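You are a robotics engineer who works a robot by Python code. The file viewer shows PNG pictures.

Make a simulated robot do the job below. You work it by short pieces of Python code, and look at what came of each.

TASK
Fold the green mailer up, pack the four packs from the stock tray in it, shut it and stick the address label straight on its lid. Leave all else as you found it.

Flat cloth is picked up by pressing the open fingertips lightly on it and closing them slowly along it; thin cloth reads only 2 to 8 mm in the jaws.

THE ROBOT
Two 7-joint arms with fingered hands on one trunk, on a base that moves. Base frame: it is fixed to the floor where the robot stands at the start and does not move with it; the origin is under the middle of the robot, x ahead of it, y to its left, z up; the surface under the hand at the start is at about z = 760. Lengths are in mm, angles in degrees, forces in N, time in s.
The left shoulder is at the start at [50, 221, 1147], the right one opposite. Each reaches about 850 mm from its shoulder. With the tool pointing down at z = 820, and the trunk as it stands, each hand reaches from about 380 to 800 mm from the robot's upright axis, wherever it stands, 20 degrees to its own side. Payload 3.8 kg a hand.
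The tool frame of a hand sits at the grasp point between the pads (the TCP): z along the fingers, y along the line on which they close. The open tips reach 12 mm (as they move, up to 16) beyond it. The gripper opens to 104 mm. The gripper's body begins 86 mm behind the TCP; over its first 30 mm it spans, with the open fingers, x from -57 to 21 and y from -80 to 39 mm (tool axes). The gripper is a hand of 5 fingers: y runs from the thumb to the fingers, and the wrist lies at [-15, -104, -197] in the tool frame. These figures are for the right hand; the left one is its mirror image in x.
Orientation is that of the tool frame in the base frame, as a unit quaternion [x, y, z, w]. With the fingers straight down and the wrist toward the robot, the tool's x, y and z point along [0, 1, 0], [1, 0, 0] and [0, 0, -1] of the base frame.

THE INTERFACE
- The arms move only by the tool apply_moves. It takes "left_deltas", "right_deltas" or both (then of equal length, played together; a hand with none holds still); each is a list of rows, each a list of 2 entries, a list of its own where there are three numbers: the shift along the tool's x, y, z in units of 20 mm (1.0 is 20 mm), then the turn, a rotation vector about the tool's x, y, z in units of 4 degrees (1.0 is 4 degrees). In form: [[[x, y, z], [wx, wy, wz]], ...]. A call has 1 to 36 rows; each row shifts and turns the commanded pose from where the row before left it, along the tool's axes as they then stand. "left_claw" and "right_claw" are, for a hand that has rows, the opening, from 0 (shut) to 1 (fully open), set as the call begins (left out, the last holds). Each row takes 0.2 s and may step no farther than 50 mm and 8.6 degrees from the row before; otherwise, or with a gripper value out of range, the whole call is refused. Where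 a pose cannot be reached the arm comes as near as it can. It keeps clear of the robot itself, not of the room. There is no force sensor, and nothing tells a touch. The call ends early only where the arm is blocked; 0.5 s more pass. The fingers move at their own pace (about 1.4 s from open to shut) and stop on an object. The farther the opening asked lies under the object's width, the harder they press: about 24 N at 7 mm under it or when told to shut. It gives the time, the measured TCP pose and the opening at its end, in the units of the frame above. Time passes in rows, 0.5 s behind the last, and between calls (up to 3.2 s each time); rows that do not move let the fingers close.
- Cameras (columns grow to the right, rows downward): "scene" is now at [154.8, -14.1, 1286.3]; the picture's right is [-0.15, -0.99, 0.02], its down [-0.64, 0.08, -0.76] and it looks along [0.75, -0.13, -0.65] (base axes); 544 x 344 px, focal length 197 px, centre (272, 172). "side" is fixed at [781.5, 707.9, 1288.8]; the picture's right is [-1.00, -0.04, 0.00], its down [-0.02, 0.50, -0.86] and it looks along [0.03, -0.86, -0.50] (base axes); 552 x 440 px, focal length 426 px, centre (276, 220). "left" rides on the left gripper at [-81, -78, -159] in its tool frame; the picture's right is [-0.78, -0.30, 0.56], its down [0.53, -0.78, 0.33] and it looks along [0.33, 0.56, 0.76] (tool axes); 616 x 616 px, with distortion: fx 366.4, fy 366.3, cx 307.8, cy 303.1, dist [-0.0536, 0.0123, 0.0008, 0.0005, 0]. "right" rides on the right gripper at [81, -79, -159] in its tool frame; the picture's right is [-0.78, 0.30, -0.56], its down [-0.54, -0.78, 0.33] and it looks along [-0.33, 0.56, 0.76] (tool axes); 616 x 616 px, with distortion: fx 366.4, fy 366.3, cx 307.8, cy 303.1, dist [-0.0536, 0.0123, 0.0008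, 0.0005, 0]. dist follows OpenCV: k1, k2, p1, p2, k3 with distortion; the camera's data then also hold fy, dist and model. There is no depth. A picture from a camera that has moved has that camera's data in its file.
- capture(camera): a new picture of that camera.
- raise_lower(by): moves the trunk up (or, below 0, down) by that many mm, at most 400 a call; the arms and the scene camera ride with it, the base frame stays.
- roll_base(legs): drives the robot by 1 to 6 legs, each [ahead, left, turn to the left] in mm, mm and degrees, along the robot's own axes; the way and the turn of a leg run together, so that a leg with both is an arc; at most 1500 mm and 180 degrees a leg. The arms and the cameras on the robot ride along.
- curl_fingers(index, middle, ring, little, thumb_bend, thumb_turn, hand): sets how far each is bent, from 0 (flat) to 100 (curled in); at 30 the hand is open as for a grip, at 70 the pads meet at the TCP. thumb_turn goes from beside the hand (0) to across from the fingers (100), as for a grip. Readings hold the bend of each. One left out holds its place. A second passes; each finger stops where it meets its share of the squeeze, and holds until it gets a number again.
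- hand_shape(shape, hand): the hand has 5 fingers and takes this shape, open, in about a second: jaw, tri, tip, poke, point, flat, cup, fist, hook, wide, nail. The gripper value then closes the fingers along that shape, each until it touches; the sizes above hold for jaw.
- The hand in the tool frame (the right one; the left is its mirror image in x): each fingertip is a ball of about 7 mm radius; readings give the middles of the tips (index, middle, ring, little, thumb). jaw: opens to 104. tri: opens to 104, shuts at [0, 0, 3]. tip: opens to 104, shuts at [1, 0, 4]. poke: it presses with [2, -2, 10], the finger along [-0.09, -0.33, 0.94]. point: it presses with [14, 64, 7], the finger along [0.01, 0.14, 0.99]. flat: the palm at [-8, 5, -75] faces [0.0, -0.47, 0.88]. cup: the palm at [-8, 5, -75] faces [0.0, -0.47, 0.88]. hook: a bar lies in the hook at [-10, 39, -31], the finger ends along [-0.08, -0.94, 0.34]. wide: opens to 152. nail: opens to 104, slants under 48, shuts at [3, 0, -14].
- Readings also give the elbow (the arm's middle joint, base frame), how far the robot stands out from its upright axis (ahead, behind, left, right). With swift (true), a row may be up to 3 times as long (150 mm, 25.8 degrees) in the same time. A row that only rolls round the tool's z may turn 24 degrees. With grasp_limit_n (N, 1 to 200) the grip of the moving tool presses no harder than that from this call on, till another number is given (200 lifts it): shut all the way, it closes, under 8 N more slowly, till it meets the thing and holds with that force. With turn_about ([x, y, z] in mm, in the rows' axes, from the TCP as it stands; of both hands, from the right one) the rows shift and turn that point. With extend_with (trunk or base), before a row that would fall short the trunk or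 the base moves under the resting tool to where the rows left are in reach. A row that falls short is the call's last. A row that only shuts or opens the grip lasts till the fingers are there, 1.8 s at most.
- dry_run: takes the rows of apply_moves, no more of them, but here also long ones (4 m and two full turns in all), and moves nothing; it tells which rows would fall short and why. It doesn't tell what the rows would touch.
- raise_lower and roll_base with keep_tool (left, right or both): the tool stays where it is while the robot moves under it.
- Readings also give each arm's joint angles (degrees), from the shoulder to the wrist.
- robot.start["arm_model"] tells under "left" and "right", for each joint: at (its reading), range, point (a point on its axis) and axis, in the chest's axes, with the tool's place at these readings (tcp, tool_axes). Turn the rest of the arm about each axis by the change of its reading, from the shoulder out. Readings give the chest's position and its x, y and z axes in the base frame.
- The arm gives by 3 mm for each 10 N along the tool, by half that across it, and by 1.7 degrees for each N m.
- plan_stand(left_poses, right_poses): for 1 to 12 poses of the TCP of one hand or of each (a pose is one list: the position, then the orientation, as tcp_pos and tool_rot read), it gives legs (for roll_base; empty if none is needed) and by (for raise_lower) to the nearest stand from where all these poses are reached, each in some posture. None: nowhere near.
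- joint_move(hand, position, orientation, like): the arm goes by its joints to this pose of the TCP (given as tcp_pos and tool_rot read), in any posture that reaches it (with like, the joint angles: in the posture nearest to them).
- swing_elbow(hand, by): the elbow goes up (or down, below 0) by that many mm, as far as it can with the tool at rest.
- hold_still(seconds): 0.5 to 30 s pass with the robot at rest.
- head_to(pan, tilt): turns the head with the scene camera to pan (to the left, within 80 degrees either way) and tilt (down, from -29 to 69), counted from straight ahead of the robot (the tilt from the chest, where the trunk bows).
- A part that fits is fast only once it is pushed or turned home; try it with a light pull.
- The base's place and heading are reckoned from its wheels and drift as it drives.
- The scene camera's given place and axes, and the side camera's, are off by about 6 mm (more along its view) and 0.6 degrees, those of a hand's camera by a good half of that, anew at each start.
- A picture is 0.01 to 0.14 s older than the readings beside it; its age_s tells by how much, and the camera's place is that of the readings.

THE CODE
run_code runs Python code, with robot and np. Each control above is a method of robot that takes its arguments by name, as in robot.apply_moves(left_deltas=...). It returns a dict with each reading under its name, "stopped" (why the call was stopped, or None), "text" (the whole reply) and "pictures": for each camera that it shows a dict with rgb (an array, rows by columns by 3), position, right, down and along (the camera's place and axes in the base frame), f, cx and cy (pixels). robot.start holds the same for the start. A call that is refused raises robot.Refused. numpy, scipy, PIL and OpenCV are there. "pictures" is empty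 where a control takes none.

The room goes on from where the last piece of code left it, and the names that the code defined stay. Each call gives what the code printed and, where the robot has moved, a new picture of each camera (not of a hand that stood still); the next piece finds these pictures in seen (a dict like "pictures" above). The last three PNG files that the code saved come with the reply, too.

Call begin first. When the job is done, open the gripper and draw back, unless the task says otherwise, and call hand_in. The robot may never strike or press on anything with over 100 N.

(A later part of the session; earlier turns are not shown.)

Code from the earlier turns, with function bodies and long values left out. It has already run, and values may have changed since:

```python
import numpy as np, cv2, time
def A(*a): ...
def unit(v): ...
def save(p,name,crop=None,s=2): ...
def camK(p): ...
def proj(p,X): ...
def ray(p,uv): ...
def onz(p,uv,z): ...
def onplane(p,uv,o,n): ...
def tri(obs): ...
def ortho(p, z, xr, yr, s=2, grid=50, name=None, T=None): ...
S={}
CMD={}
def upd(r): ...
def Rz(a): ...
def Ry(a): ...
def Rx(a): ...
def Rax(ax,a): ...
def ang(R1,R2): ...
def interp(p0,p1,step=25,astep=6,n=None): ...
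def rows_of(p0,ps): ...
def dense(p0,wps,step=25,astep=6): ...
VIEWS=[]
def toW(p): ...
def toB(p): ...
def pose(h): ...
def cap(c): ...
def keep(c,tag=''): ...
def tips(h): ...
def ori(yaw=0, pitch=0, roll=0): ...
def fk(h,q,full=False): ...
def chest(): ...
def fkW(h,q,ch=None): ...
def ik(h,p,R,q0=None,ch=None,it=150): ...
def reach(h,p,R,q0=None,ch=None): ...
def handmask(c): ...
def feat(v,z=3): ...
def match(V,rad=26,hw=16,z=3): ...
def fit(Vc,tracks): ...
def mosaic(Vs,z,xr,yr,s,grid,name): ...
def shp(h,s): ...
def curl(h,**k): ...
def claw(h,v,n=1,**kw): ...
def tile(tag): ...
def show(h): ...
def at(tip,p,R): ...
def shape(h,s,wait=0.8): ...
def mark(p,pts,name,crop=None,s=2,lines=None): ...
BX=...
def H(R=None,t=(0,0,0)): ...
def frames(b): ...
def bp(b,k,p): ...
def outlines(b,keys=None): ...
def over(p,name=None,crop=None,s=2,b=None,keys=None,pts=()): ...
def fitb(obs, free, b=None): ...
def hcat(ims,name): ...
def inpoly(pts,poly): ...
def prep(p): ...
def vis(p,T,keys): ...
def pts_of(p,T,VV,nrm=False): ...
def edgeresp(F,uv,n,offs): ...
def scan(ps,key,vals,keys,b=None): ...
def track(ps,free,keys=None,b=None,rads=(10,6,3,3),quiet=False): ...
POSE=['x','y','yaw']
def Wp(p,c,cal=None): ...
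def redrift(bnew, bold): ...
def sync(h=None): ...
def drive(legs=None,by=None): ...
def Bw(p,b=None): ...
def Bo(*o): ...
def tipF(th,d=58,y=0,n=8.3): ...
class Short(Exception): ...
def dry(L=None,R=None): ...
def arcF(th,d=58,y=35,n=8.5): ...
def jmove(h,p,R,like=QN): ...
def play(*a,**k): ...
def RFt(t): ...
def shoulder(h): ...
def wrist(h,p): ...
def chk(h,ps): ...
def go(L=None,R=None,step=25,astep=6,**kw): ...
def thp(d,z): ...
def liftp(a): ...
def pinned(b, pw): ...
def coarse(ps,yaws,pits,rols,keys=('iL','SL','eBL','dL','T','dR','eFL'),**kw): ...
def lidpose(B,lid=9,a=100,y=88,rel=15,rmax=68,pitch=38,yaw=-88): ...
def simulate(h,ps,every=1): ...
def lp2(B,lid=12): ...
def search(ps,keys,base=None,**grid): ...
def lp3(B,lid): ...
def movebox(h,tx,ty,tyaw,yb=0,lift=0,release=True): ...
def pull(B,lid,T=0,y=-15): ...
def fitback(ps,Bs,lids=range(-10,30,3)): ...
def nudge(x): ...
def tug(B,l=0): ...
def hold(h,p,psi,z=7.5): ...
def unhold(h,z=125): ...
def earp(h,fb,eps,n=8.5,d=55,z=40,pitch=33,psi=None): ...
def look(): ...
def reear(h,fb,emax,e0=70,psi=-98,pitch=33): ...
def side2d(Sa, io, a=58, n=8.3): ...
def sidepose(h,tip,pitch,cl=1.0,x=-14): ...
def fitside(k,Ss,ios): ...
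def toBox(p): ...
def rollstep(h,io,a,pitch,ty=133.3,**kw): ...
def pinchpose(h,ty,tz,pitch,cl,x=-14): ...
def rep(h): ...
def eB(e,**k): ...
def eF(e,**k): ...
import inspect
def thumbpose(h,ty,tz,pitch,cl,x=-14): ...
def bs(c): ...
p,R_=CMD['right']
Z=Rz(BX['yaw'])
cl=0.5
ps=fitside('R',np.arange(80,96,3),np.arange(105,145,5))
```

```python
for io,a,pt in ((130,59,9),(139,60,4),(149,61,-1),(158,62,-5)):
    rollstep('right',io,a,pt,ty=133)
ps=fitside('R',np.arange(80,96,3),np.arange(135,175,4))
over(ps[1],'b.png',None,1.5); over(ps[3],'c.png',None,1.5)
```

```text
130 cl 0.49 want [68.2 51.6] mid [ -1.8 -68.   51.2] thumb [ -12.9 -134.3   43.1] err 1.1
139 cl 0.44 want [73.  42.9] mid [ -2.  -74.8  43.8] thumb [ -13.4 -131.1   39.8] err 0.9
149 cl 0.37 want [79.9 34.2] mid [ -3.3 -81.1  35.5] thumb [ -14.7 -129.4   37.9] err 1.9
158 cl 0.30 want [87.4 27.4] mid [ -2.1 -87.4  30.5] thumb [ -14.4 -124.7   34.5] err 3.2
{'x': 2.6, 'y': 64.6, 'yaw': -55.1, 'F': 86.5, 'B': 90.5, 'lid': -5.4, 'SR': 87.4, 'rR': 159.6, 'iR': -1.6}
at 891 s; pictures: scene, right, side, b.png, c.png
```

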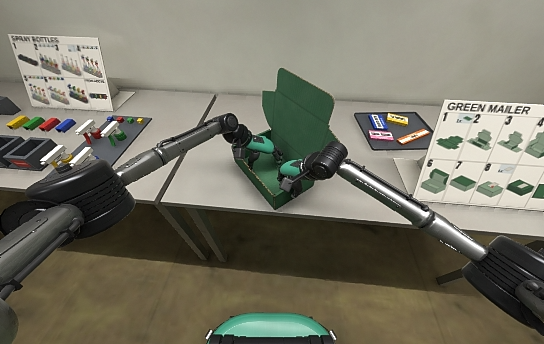

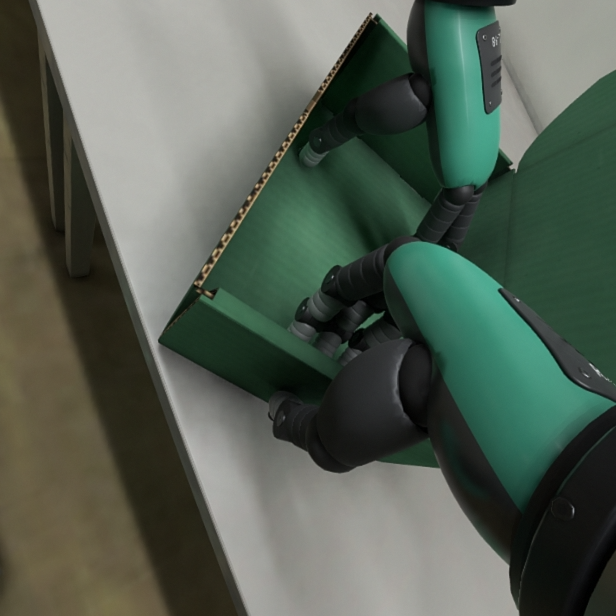

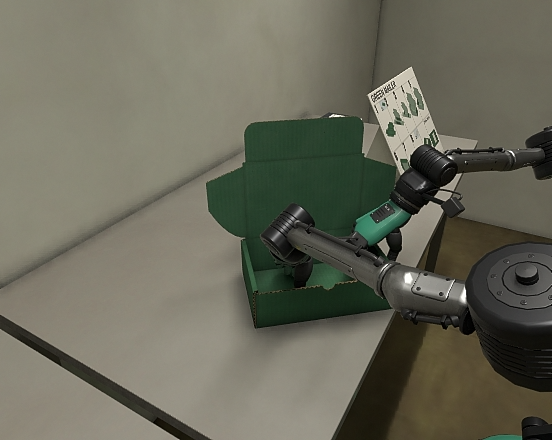

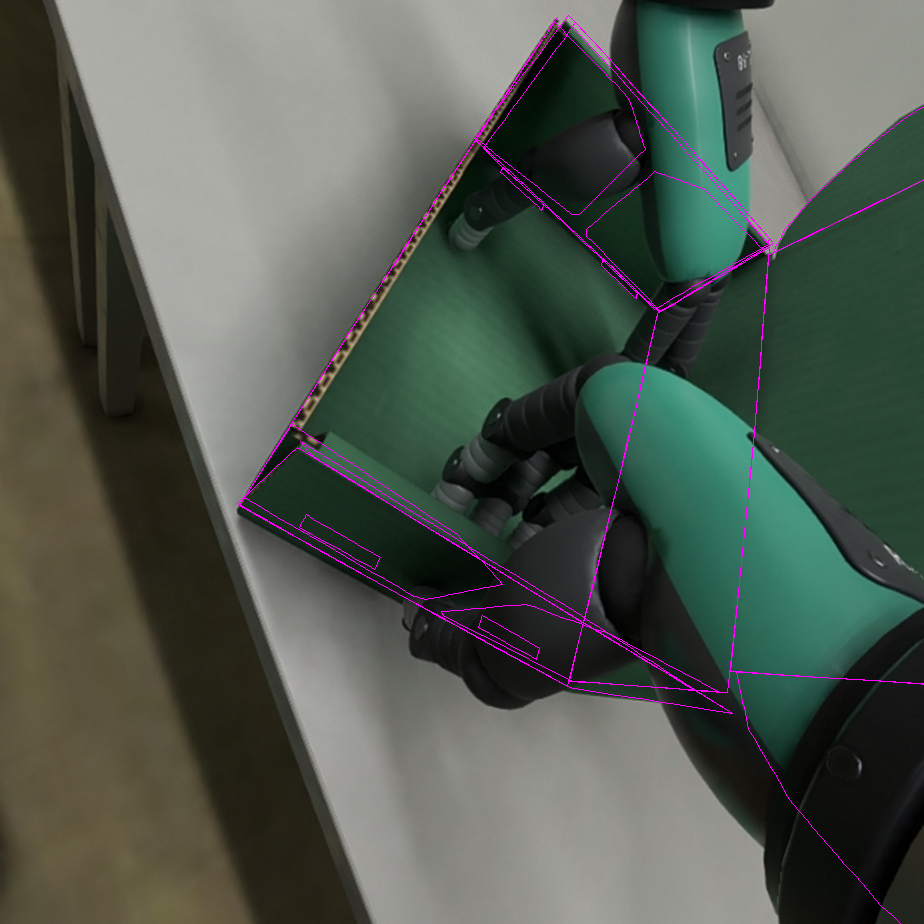

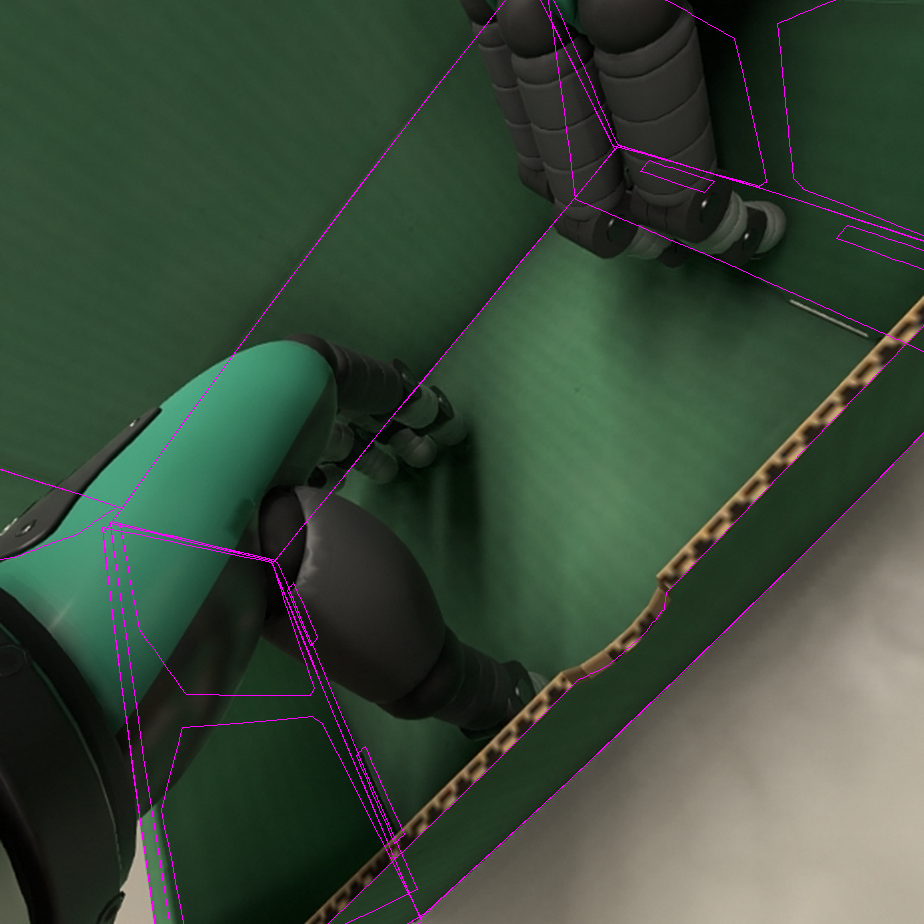

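```python
rep('right')
go(R=[pinchpose('right',135,24,-6,0.28)],step=4,astep=3,quiet=True); rep('right')
go(R=[pinchpose('right',133.5,21.5,-5,0.22)],step=3,astep=3,quiet=True); rep('right')
claw('right',0.15,1); rep('right')
go(R=[pinchpose('right',133,21,-4,0.10)],rc=0.0,step=2,astep=3,quiet=True); claw('right',0,3); rep('right')
ps=look(); track(ps,POSE+['F','B','lid'],rads=(5,3)); rep('right')
over(ps[1],'b.png',None,1.5,keys=['base']); over(ps[3],'c.png',(300,0,616,300),3,keys=['base'])
```

```text
w 29.5 idx [-18.8 -94.5  29.9] mid [ -1.3 -93.2  30.5] th [ -13.2 -130.5   34.5] err [0.3 2.1 2.4]
w 29.6 idx [-20.1 -90.1  21. ] mid [ -2.9 -89.8  20.4] th [ -14.  -136.7   27.1] err [0.2 0.5 2.5]
w 31.7 idx [-18.  -90.5  19.2] mid [ -1.3 -89.7  19.2] th [ -11.9 -137.3   24.5] err [2.4 1.6 2.1]
w 25.0 idx [-17.9 -92.2  20.8] mid [ -1.2 -92.1  21.4] th [ -11.2 -128.6   25.3] err [1.8 1.9 3.1]
w 22.5 idx [-20.3 -98.5  19.6] mid [ -2.5 -99.1  20.2] th [ -14.7 -131.7   24.4] err [0.3 1.8 2.1]
{'x': 3.0, 'y': 64.1, 'yaw': -55.7, 'F': 87.8, 'B': 90.5, 'lid': -5.3}
w 22.5 idx [-20.  -98.7  19.6] mid [ -2.2 -99.   20.2] th [ -14.  -131.8   24.4] err [0.3 1.8 2.1]
at 896 s; pictures: scene, right, side, b.png, c.png
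```

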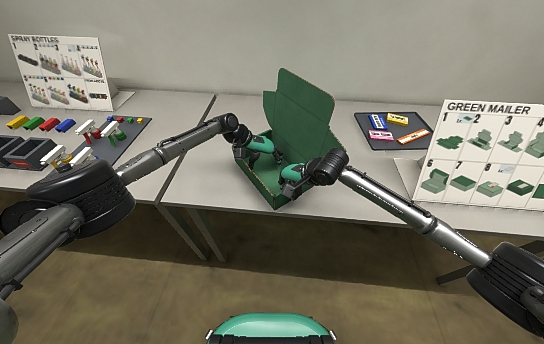

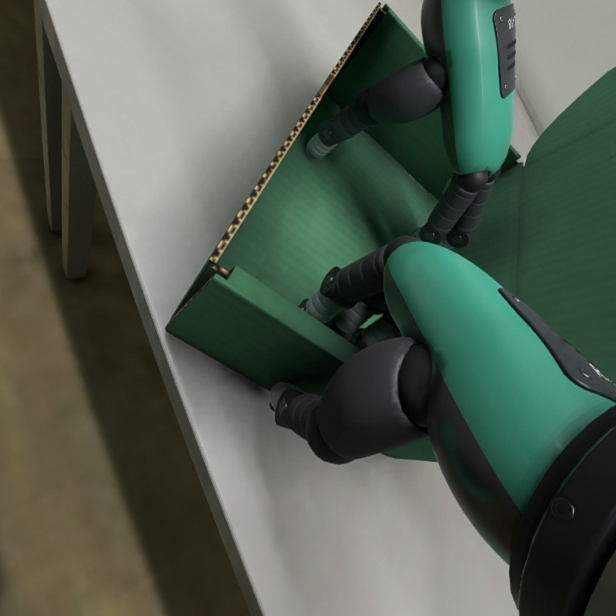

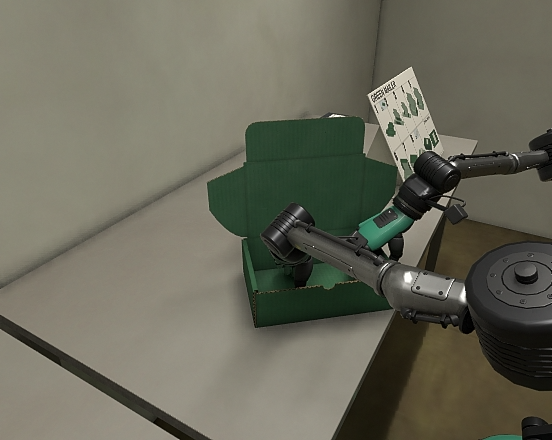

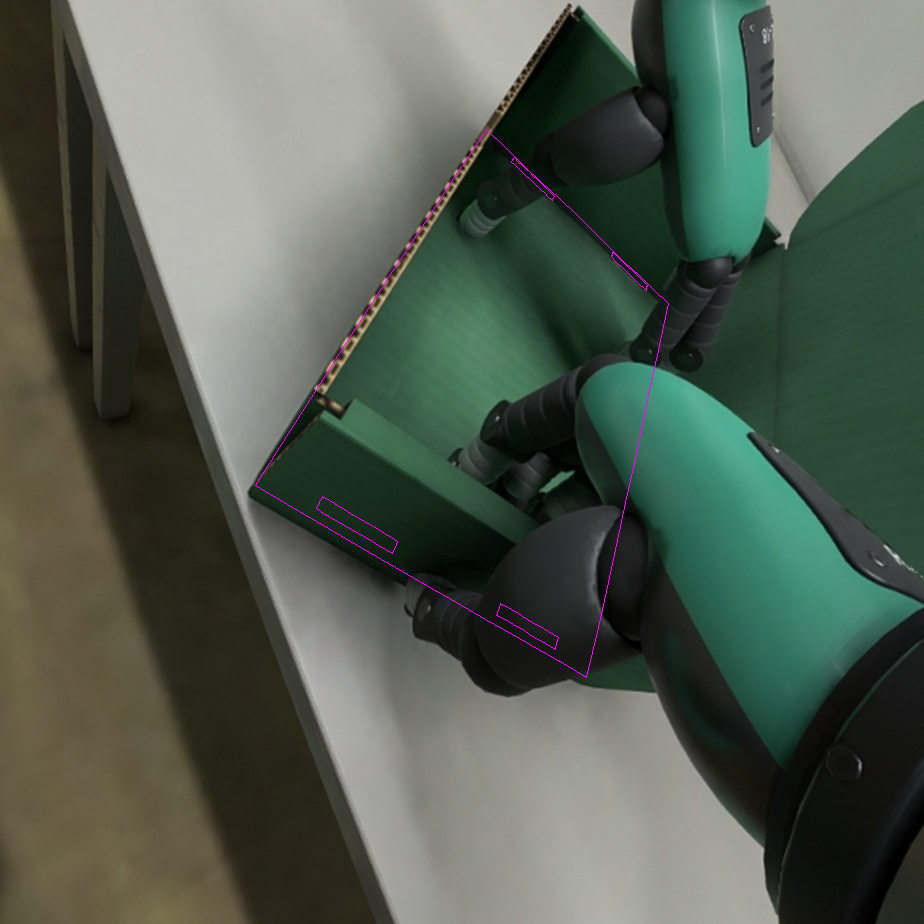

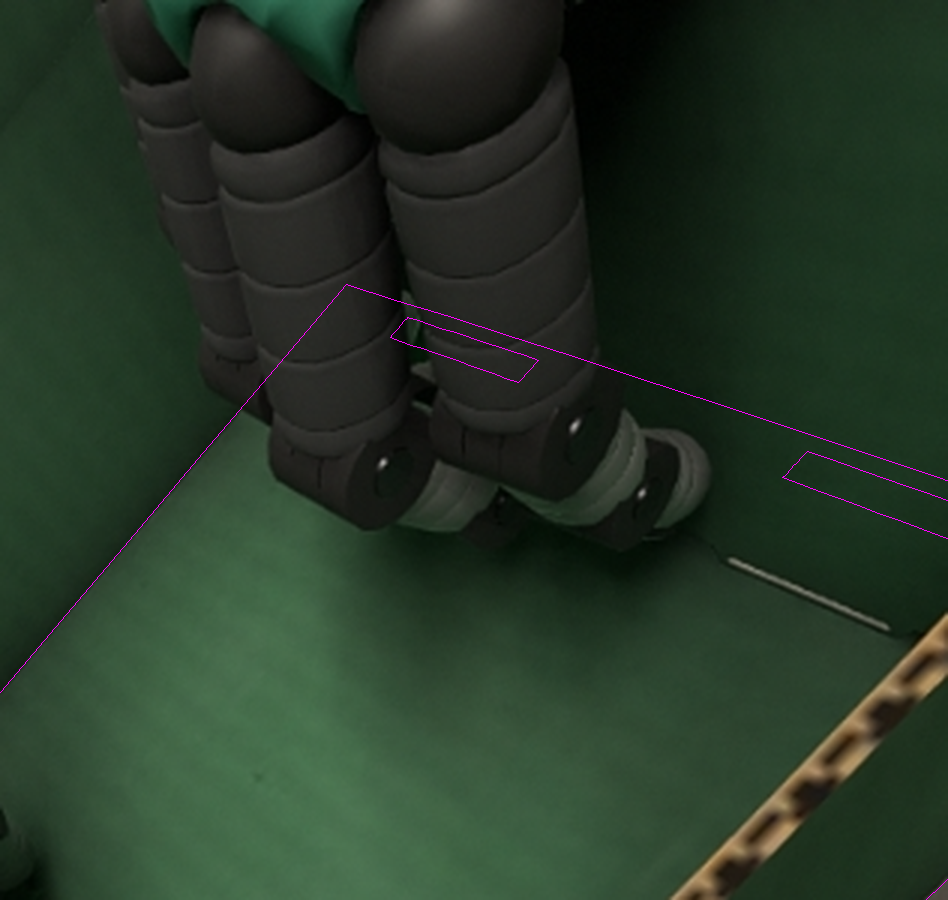

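```python
print(S['right_bend'],S['right_fingertips'])
claw('right',0,4,grasp_limit_n=200); rep('right'); print(S['right_bend'])
go(R=[pinchpose('right',134,18,-6,0.10)],step=1.5,astep=1,quiet=True); claw('right',0,3); rep('right'); print(S['right_bend'])
over(cap('left'),'c.png',(300,0,616,300),3,keys=['base'])
```

```text
[61.0, 60.0, 61.0, 63.0, 64.0, 100.0] [[6.6, 20.4, 4.3], [-11.2, 19.8, 3.7], [-26.6, 19.1, -0.4], [-42.7, 19.0, -11.9], [1.0, -13.0, 1.7]]
w 19.2 idx [ -18.6 -102.9   20.4] mid [  -1.5 -100.8   20.1] th [ -12.6 -131.    23.4] err [0.9 1.8 1.4]
[63.0, 62.0, 63.0, 65.0, 65.0, 100.0]
w 18.4 idx [ -18.8 -102.5   19.4] mid [  -2.1 -102.2   19.1] th [ -12.9 -130.8   23.3] err [1.3 2.9 4.4]
[64.0, 63.0, 64.0, 65.0, 65.0, 100.0]
at 899 s; pictures: scene, right, side, c.png
```

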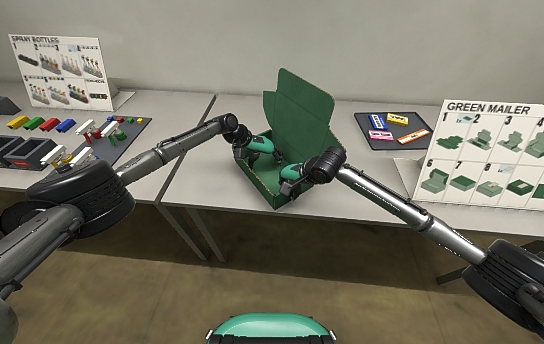

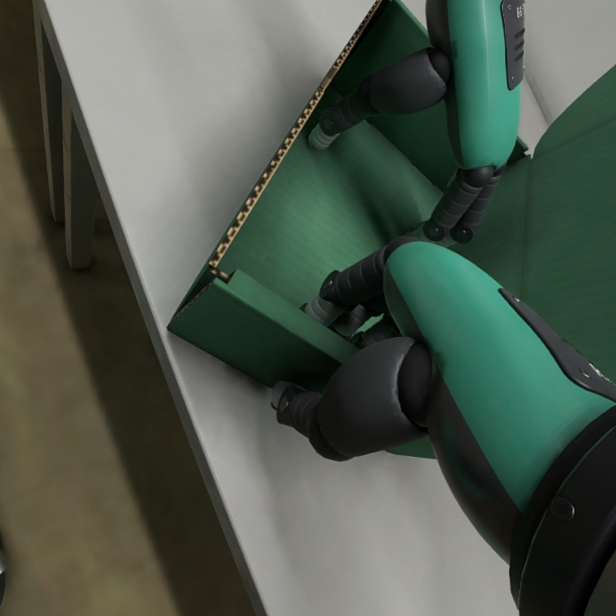

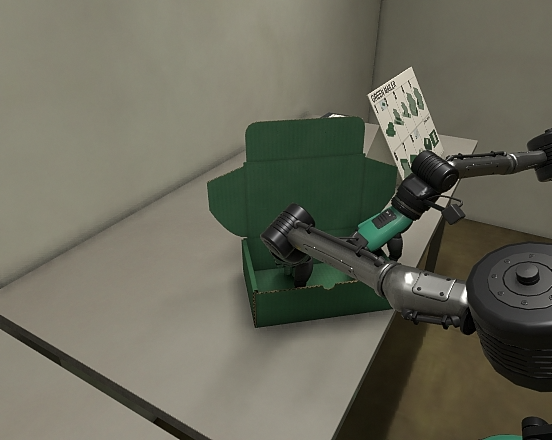

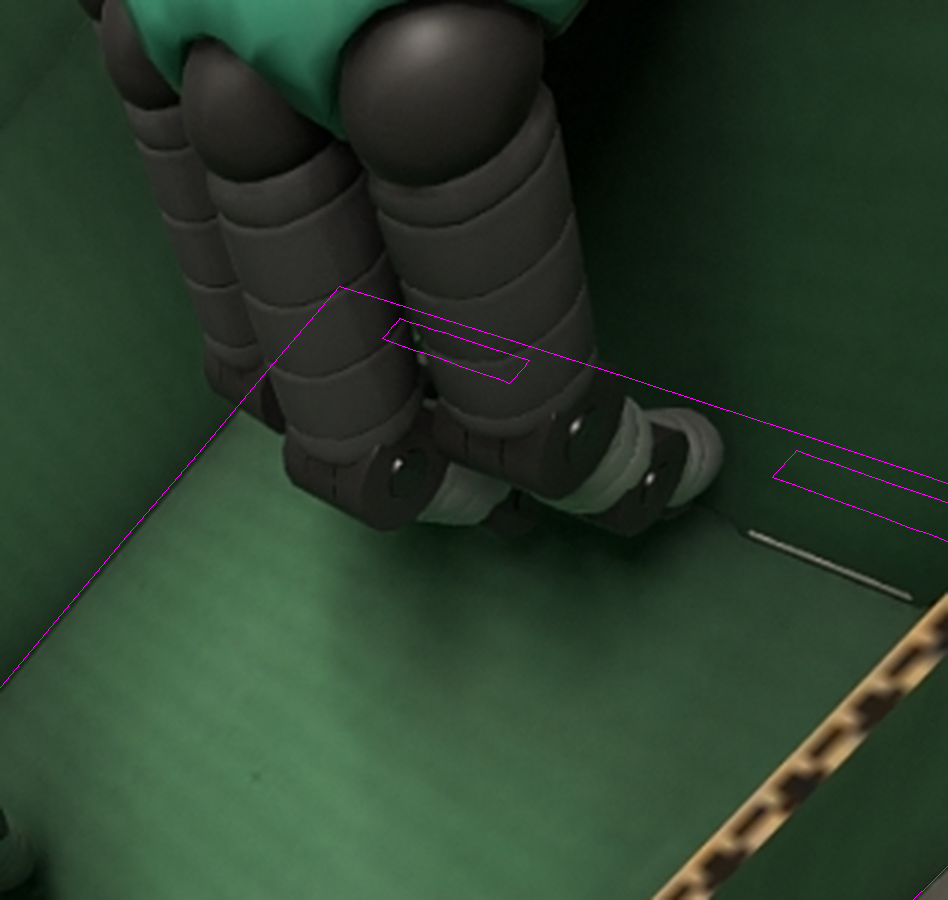

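```python
go(R=[pinchpose('right',134,24,-6,0.10)],step=1.5,astep=1,quiet=True); claw('right',0,3); rep('right'); print(S['right_bend'],S['right_fingertips'])
go(R=[pinchpose('right',134,25,-2,0.10)],step=1.5,astep=1,quiet=True); claw('right',0,3); rep('right'); print(S['right_bend'],S['right_fingertips'])
over(cap('left'),'c.png',(300,0,616,300),3,keys=['base'])
```

```text
w 11.8 idx [ -19.4 -108.    19.8] mid [  -2.2 -107.    20.4] th [ -13.1 -127.3   23.5] err [ 1.4  1.4 -1.6]
[68.0, 67.0, 67.0, 68.0, 68.0, 100.0] [[6.8, 12.3, 3.0], [-10.4, 13.2, 2.3], [-27.1, 13.6, -1.7], [-43.4, 12.7, -12.5], [0.5, -7.3, 1.4]]
w 10.1 idx [ -19.3 -108.    24.4] mid [  -2.2 -109.1   24.2] th [ -13.1 -128.2   26.6] err [0.6 1.  0.2]
[68.0, 67.0, 67.0, 68.0, 69.0, 100.0] [[5.9, 12.6, 2.9], [-11.2, 11.5, 3.1], [-26.6, 12.6, 0.0], [-43.4, 12.7, -12.5], [-0.3, -7.7, 1.5]]
at 904 s; pictures: scene, right, side, c.png
```

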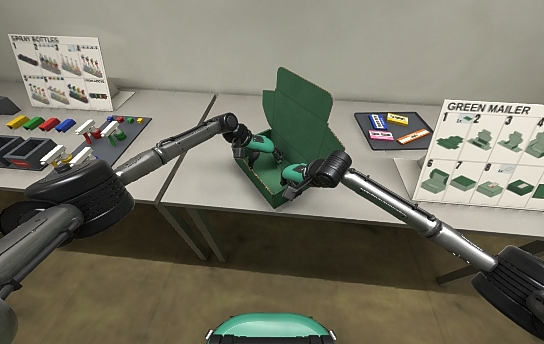

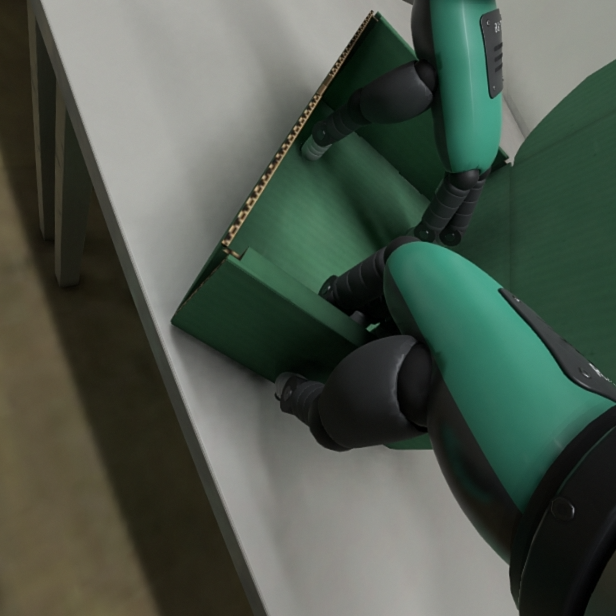

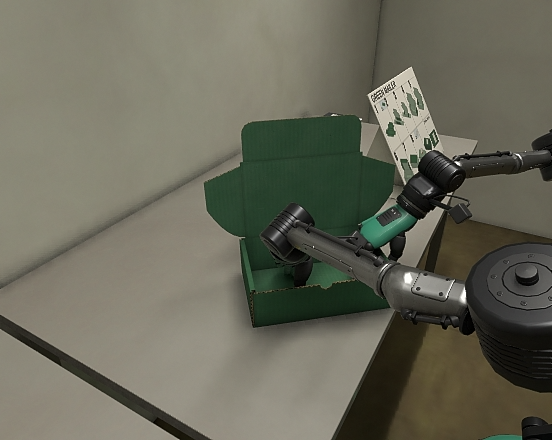

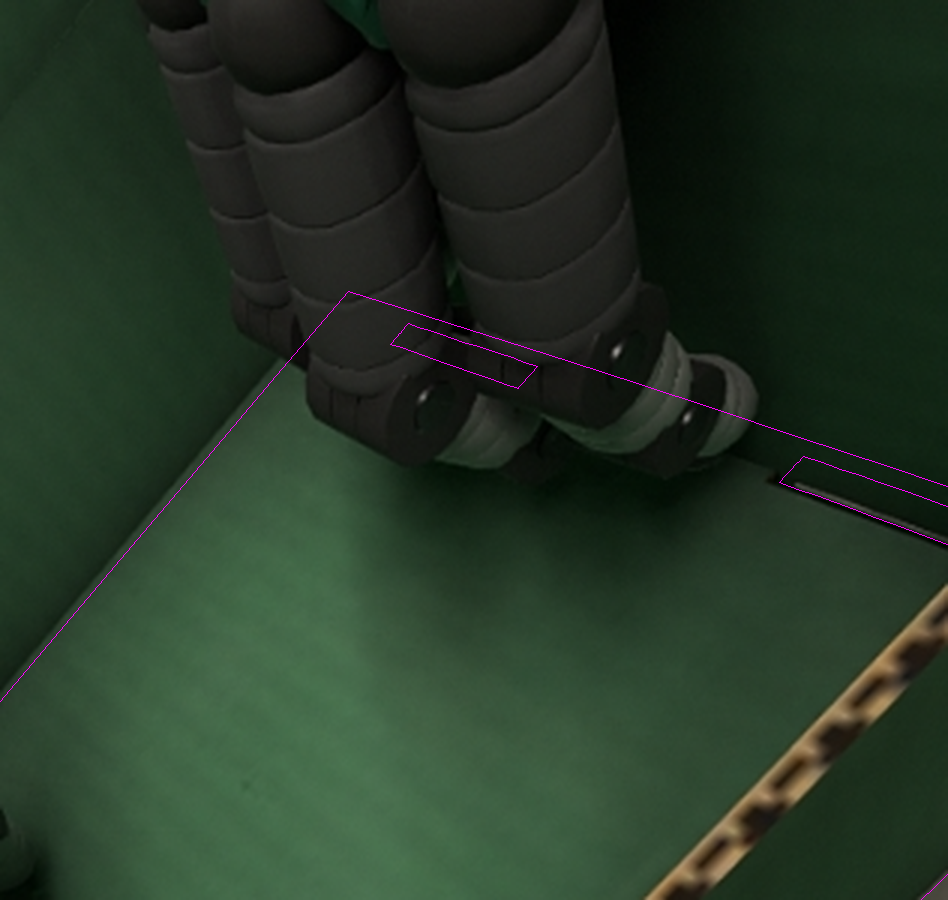

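```python
go(R=[pinchpose('right',134,22,-3,0.10)],step=1.5,astep=1,quiet=True); rep('right')
claw('right',0.45,3); rep('right')
p,R_=CMD['right']; go(R=[(p+A(0,0,110),R_)],step=12,quiet=True)
BX.update(SR=90,rR=90,iR=90)
ps=look(); track(ps,POSE+['F','B','lid','SR','SL'],rads=(5,3))
over(ps[3],'c.png',(300,0,616,300),3,keys=['base']); over(ps[1],'b.png',None,1.5)
```

```text
w 10.2 idx [ -17.7 -109.    21. ] mid [  -0.6 -110.    20.9] th [ -11.4 -129.1   23.5] err [2.3 0.  0.3]
w 46.5 idx [-17.3 -91.2  19.6] mid [ -0.5 -90.7  18.3] th [ -10.8 -152.2   22.4] err [ 2.4  0.1 -0. ]
{'x': 3.8, 'y': 65.8, 'yaw': -55.8, 'F': 88.5, 'B': 89.9, 'lid': -5.0, 'SR': 88.3, 'SL': 88.2}
at 910 s; pictures: scene, right, side, c.png, b.png
```

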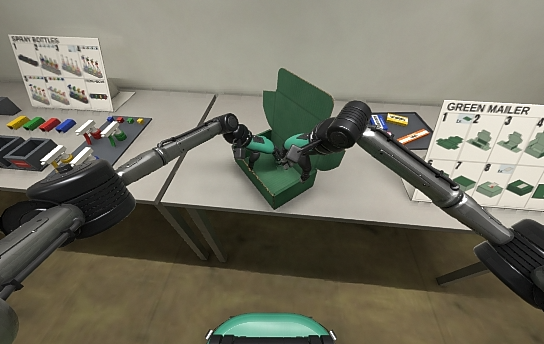

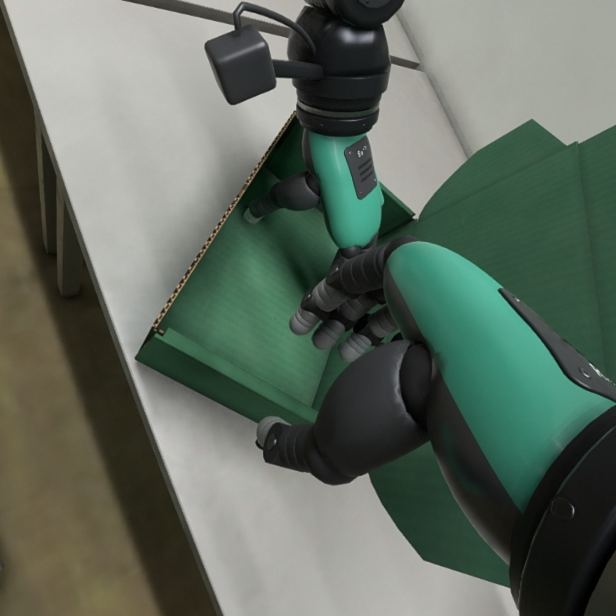

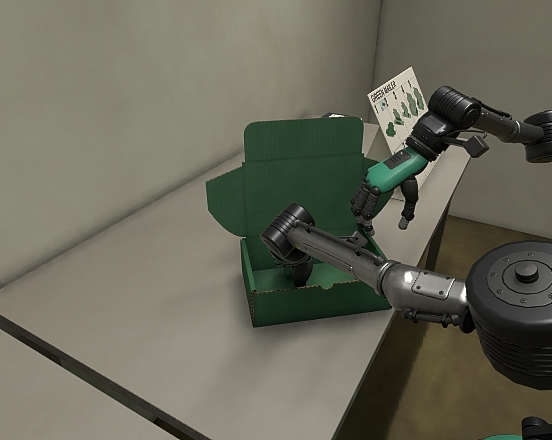

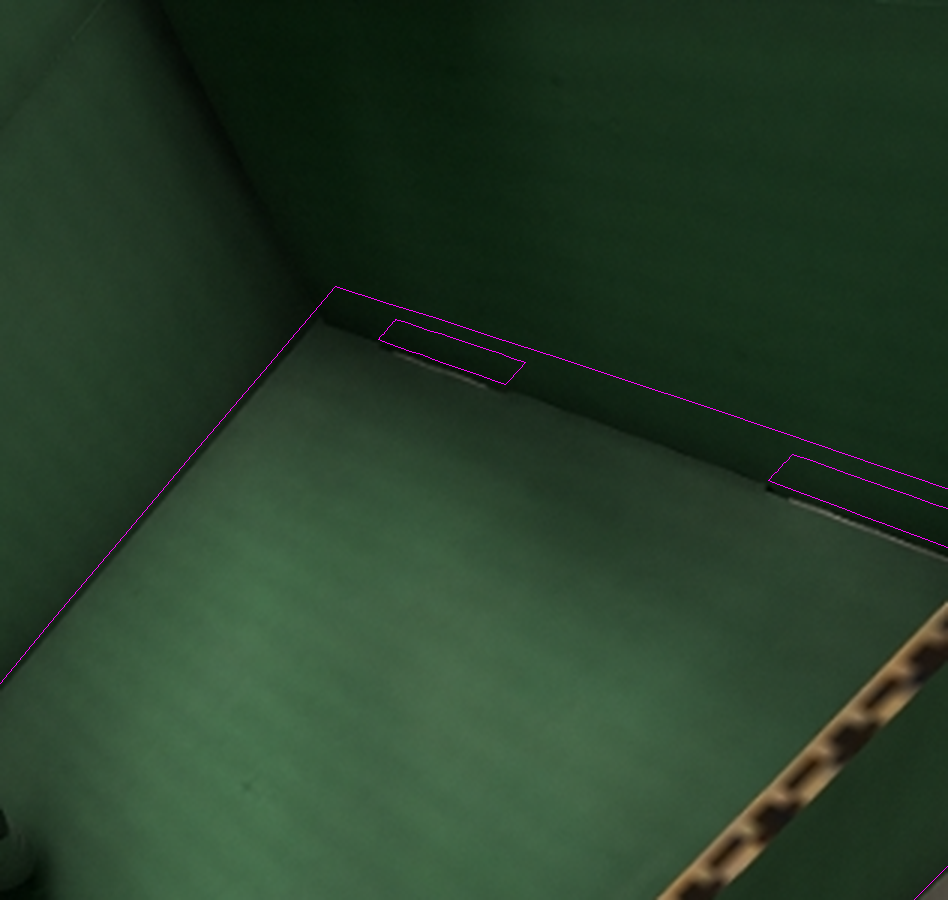

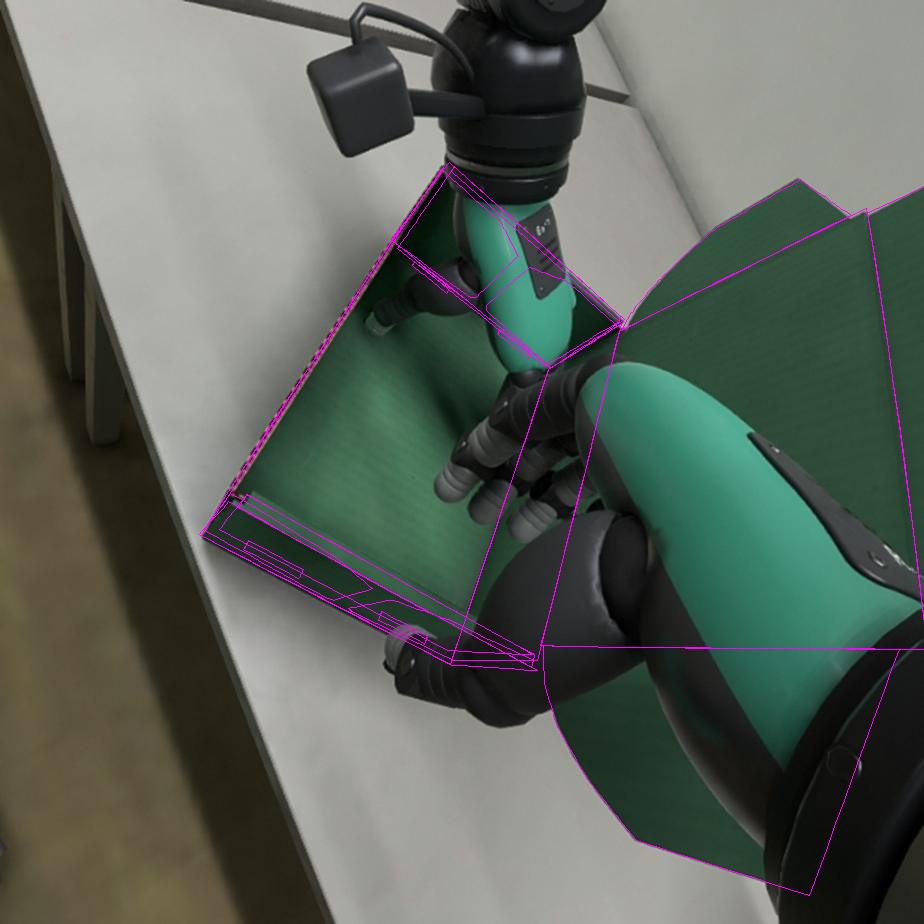

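```python
unhold('left',135)
go(R=[(A(-190,-190,210),ori(10,15))],L=[(A(-150,270,190),ori(-30,10))],quiet=True)
ps=look(); track(ps,POSE+['F','B','lid','SR','SL'],rads=(5,3))
for k,v in S.items():
    if k not in ('pictures','text'): print(k,v)
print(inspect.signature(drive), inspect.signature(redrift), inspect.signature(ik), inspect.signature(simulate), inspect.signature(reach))
```

```text
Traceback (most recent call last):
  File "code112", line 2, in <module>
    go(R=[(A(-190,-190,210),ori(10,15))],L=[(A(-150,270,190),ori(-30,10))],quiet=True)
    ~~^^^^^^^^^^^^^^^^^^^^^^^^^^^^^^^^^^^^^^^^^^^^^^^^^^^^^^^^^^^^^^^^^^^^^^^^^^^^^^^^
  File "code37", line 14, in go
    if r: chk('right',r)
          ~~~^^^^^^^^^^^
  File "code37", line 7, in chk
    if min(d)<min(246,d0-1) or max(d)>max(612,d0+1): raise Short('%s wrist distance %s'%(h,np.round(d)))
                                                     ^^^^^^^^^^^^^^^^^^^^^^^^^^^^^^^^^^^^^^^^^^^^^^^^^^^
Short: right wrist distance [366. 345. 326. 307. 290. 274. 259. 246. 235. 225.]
at 912 s; pictures: scene, left, side
```

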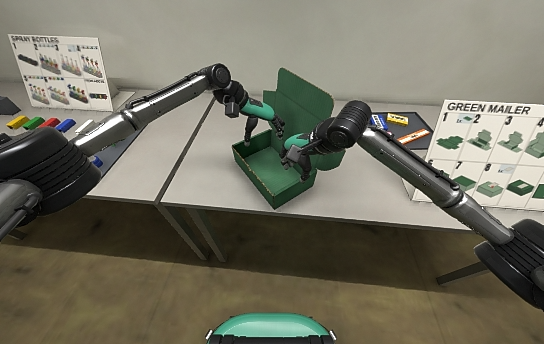

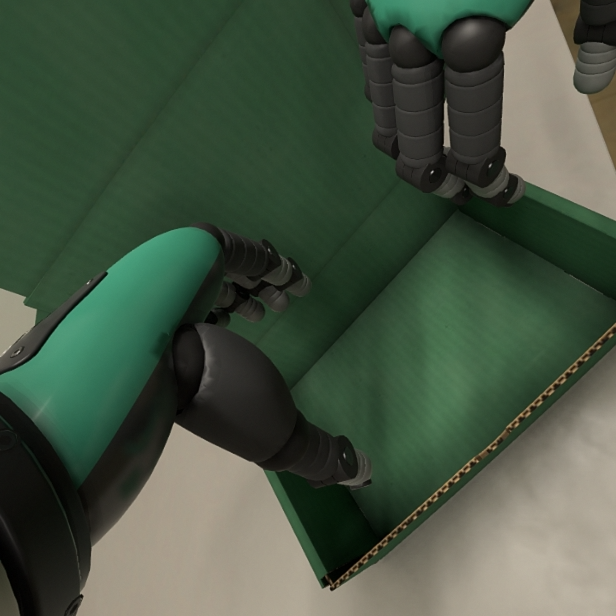

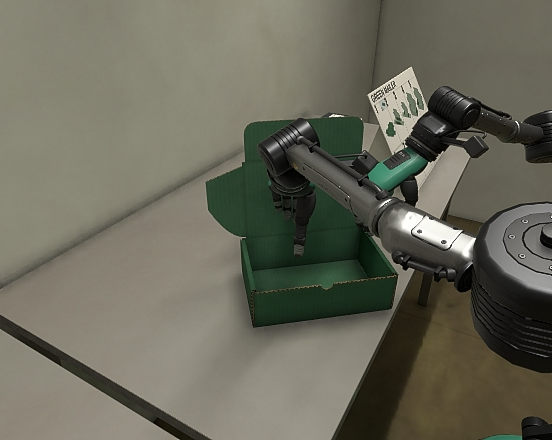

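```python
go(R=[(A(-140,-180,170),ori(10,0))],L=[(A(-110,270,170),ori(-30,0))],quiet=True)
ps=look(); track(ps,POSE+['F','B','lid','SR','SL'],rads=(5,3))
for k,v in S.items():
    if k not in ('pictures','text'): print(k,v)
```

```text
{'x': 6.4, 'y': 51.1, 'yaw': -51.1, 'F': 87.9, 'B': 97.6, 'lid': -17.1, 'SR': 87.3, 'SL': 88.7}
stopped None
clock 914.8
left_tcp_pos [697.7, 303.8, 930.6]
left_tool_rot [0.943, 0.333, -0.001, 0.009]
left_width 89.9
left_shape jaw
left_bend [36.0, 36.0, 36.0, 38.0, 35.0, 98.0]
left_fingertips [[-6.1, 51.2, 4.1], [10.9, 51.1, 4.0], [27.9, 51.7, 0.5], [41.7, 50.4, -14.9], [-0.5, -52.9, 2.5]]
left_joint angles [75.9, 74.9, -73.7, 123.7, 69.3, -53.8, 23.8]
left_elbow [503.6, 695.2, 1133.5]
right_tcp_pos [508.9, -106.0, 928.7]
right_tool_rot [0.774, 0.633, -0.001, -0.001]
right_width 46.5
right_shape jaw
right_bend [52.0, 52.0, 52.0, 52.0, 52.0, 100.0]
right_fingertips [[5.7, 30.3, 3.0], [-11.1, 30.9, 4.3], [-28.5, 30.9, -0.2], [-41.5, 33.2, -11.7], [-0.9, -30.8, 3.6]]
right_joint angles [32.0, 75.2, -27.8, 131.0, 55.7, -67.7, 39.5]
right_elbow [96.5, -214.0, 1094.2]
trunk travel left (down, up) [-239.0, 217.0]
robot x, y, heading [183.1, 290.1, -21.9]
stands out [548.0, 387.0, 566.0, 575.0]
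chest position [190.0, 288.4, 1167.0]
chest axes [[0.9205, -0.3703, -0.1246], [0.3732, 0.9278, 0.0], [0.1156, -0.0465, 0.9922]]
head pan, tilt [0.0, 41.9]
arm_model {'left': {'at': [22.03, 23.52, -13.59, 127.75, 15.53, -98.46, 24.78], 'range': [[-66.0, 170.0], [-23.0, 147.0], [-147.0, 147.0], [2.0, 144.0], [-164.0, 164.0], [-115.0, 115.0], [-172.0, 172.0]], 'point': [[39.7, 152.1, 0.2], [39.7, 221.1, 0.2], [69.9, 256.1, -74.2], [167.9, 331.3, -239.7], [248.5, 293.2, -176.9], [366.6, 200.7, -11.9], [405.5, 200.7, -50.7]], 'axis': [[0.0, -1.0, 0.0], [0.9269, 0.0, 0.3753], [-0.3441, -0.399, 0.8499], [-0.0722, -0.8913, -0.4477], [-0.5295, 0.4147, -0.7401], [-0.296, -0.9079, -0.2969], [-0.7085, 0.0001, 0.7057]], 'slides': [False, False, False, False, False, False, False], 'tcp': [497.8, 185.7, -192.4], 'tool_axes': [[0.0001, 1.0, 0.0], [0.99, -0.0001, 0.1411], [0.1411, 0.0, -0.99]]}, 'right': {'at': [55.73, 64.97, -39.16, 138.33, 53.87, -91.86, 58.8], 'range': [[-66.0, 170.0], [-23.0, 147.0], [-147.0, 147.0], [2.0, 144.0], [-164.0, 164.0], [-115.0, 115.0], [-172.0, 172.0]], 'point': [[39.7, -152.0, 0.2], [39.7, -221.1, 0.2], [70.4, -300.5, -20.6], [168.7, -477.8, -59.9], [231.8, -400.0, -16.6], [308.4, -209.4, 70.3], [347.3, -209.4, 31.5]], 'axis': [[0.0, -1.0, 0.0], [-0.563, 0.0, -0.8265], [0.3497, -0.9061, -0.2382], [-0.2251, -0.328, 0.9175], [0.3434, 0.8545, 0.3898], [0.6037, -0.5188, 0.6053], [0.7079, -0.0004, -0.7063]], 'slides': [False, False, False, False, False, False, False], 'tcp': [439.4, -194.5, -110.3], 'tool_axes': [[0.0009, 1.0, 0.0004], [0.9901, -0.0009, 0.1403], [0.1403, 0.0002, -0.9901]]}}
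taken 
right joints allow a turn about the tool's z of [120.0, -210.0]
left joints allow a turn about the tool's z of [190.0, -140.0]
right hand out of reach, approached as far as the arm can row 1 (row 1: joint 4 at its end (1 is at the shoulder); short by 4.0 mm and 0.0 degrees)
left hand out of reach, approached as far as the arm can row 7 (row 7: joint 4 at its end (1 is at the shoulder); short by 22.0 mm and 2.0 degrees)
stopped in row 3 (right hand) the arm was blocked; the commanded pose is now the measured one
at 915 s; pictures: scene, right, left, side
```

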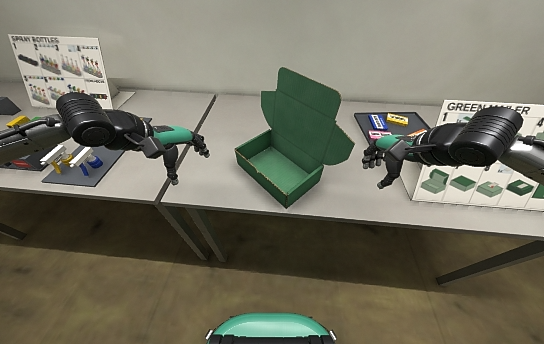

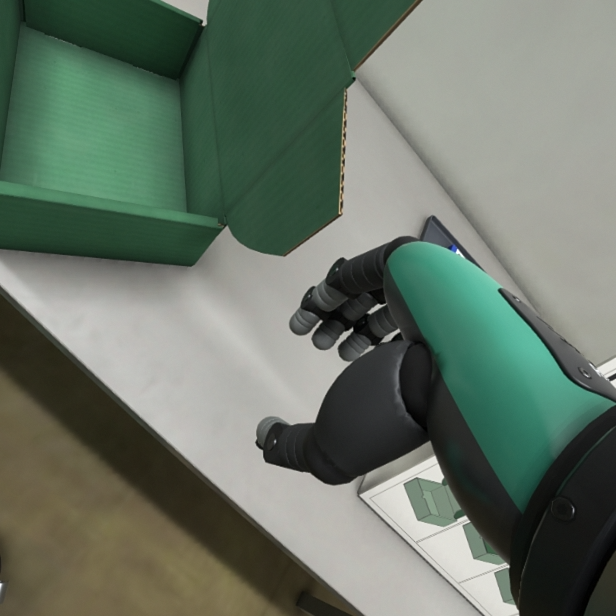

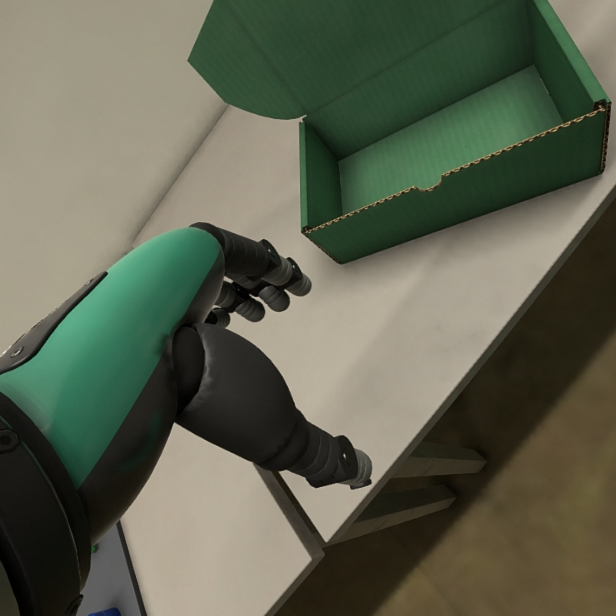

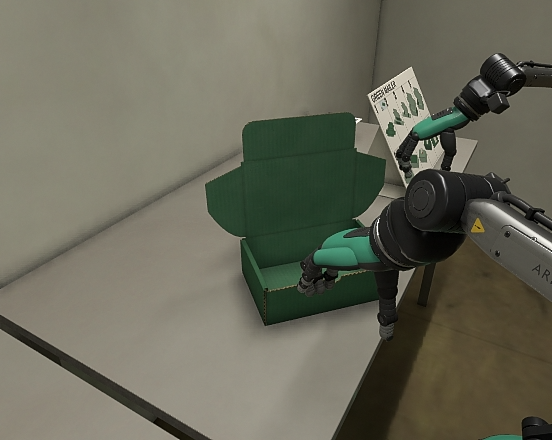

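```python
BX.update(B=90,lid=-4,SL=89,SR=89,F=89)
ps=look(); track(ps,POSE,rads=(12,8,5,3)); track(ps,POSE+['F','B','lid','SR','SL','dL','dR','T'],rads=(5,3))
over(ps[3],'c.png',None,1.5)
movebox('left',35,60,6,yb=-20)
ps=look()
```

```text
{'x': 5.8, 'y': 46.5, 'yaw': -48.2}
{'x': 5.5, 'y': 46.8, 'yaw': -48.3, 'F': 86.7, 'B': 89.7, 'lid': -5.3, 'SR': 89.1, 'SL': 88.5, 'dL': -0.3, 'dR': -2.7, 'T': 3.0}
left tri [[-9.6, 58.2, 2.2], [9.2, 59.1, 4.1], [25.1, -6.5, -55.2], [37.1, -7.6, -61.4], [-0.4, -60.2, 1.4]]
pinch 0.0 [[-4.9, 4.4, 3.8], [6.9, 3.9, 4.0], [24.8, -7.3, -58.1], [35.7, -8.2, -64.5], [-0.2, -7.5, 2.5]]
left at [-42.7  32.8  61.4] err [ 1.4 -0.5  4.4] ang 0.8 w 0.0 q [ 65  16 -78  91  20 -82  78]
left at [-43.5  31.9  62.7] err [0.1 0.3 5.7] ang 0.6 w 0.0 q [ 65  15 -78  90  20 -83  79]
at 936 s; pictures: scene, left, side, c.png
```

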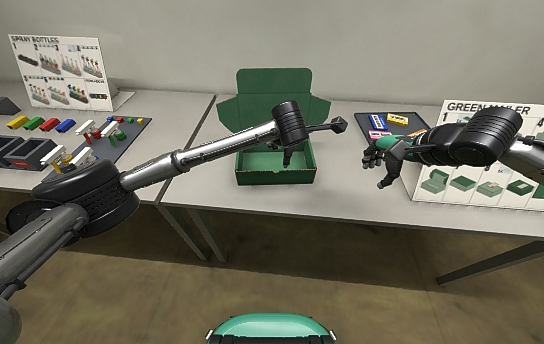

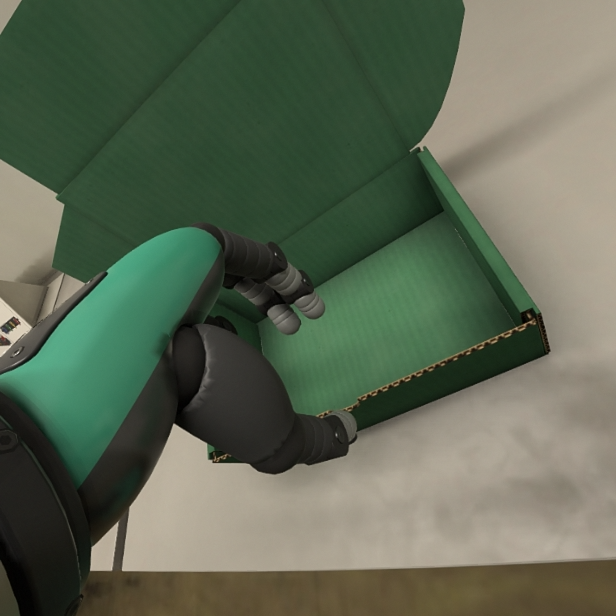

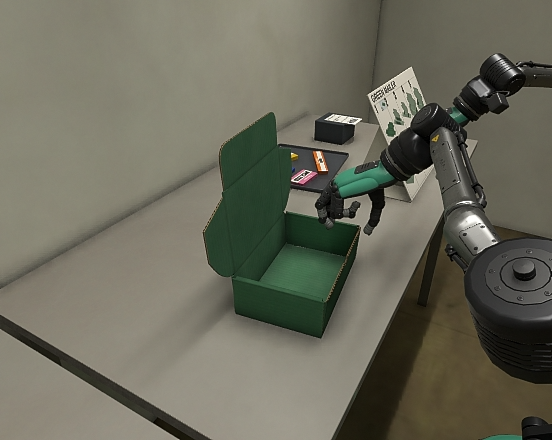

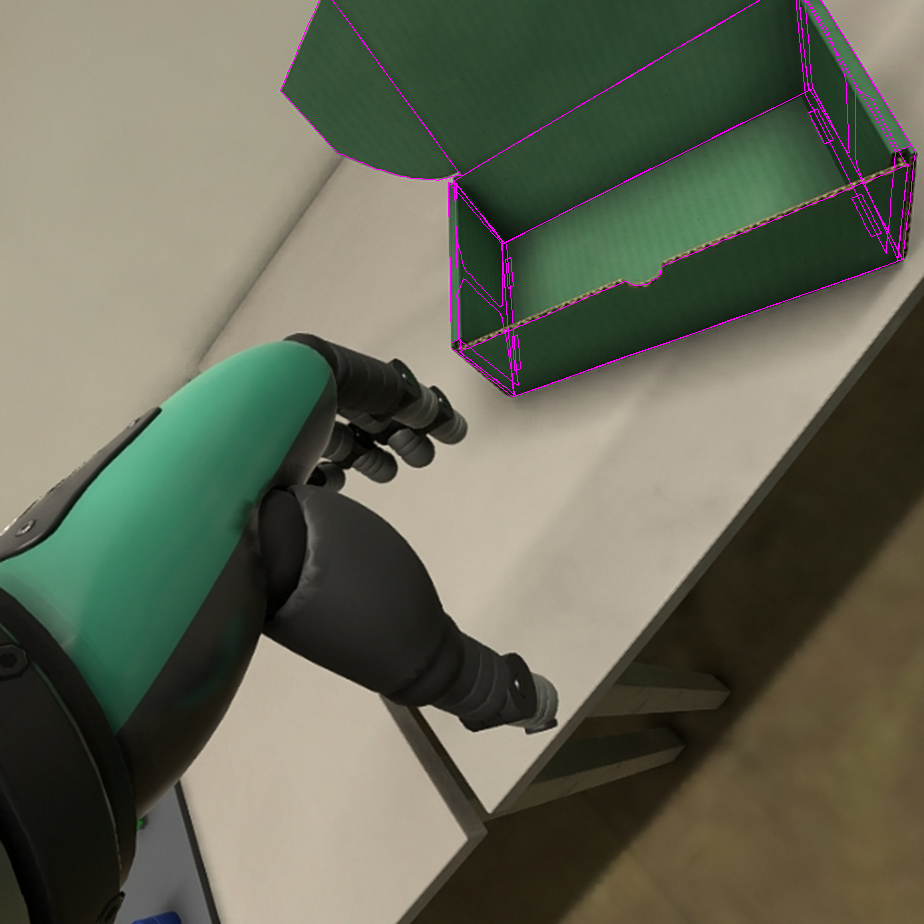

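```python
for h in ('left','right'): print(h,pose(h)[0]-CMD[h][0])
sync()
BX.update(yaw=0)
ps=look(); track(ps,POSE,rads=(14,10,6,3)); track(ps,POSE+['F','B','lid','SR','SL','dL','dR','T'],rads=(5,3))
over(ps[3],'c.png',None,1.5)
over(ps[0],'a.png',(260,90,440,210),6,keys=[])
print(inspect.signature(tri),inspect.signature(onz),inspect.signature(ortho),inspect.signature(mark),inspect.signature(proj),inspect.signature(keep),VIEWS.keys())
```

```text
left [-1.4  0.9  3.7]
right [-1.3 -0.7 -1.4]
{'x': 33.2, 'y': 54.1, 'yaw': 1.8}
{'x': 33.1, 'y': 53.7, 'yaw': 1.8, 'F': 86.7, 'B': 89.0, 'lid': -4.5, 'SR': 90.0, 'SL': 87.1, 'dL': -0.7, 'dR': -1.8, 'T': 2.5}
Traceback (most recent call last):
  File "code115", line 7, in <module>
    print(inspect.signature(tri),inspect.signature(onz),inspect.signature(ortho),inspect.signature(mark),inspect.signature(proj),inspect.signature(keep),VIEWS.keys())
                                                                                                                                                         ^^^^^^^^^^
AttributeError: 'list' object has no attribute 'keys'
at 936 s; pictures: c.png, a.png
```

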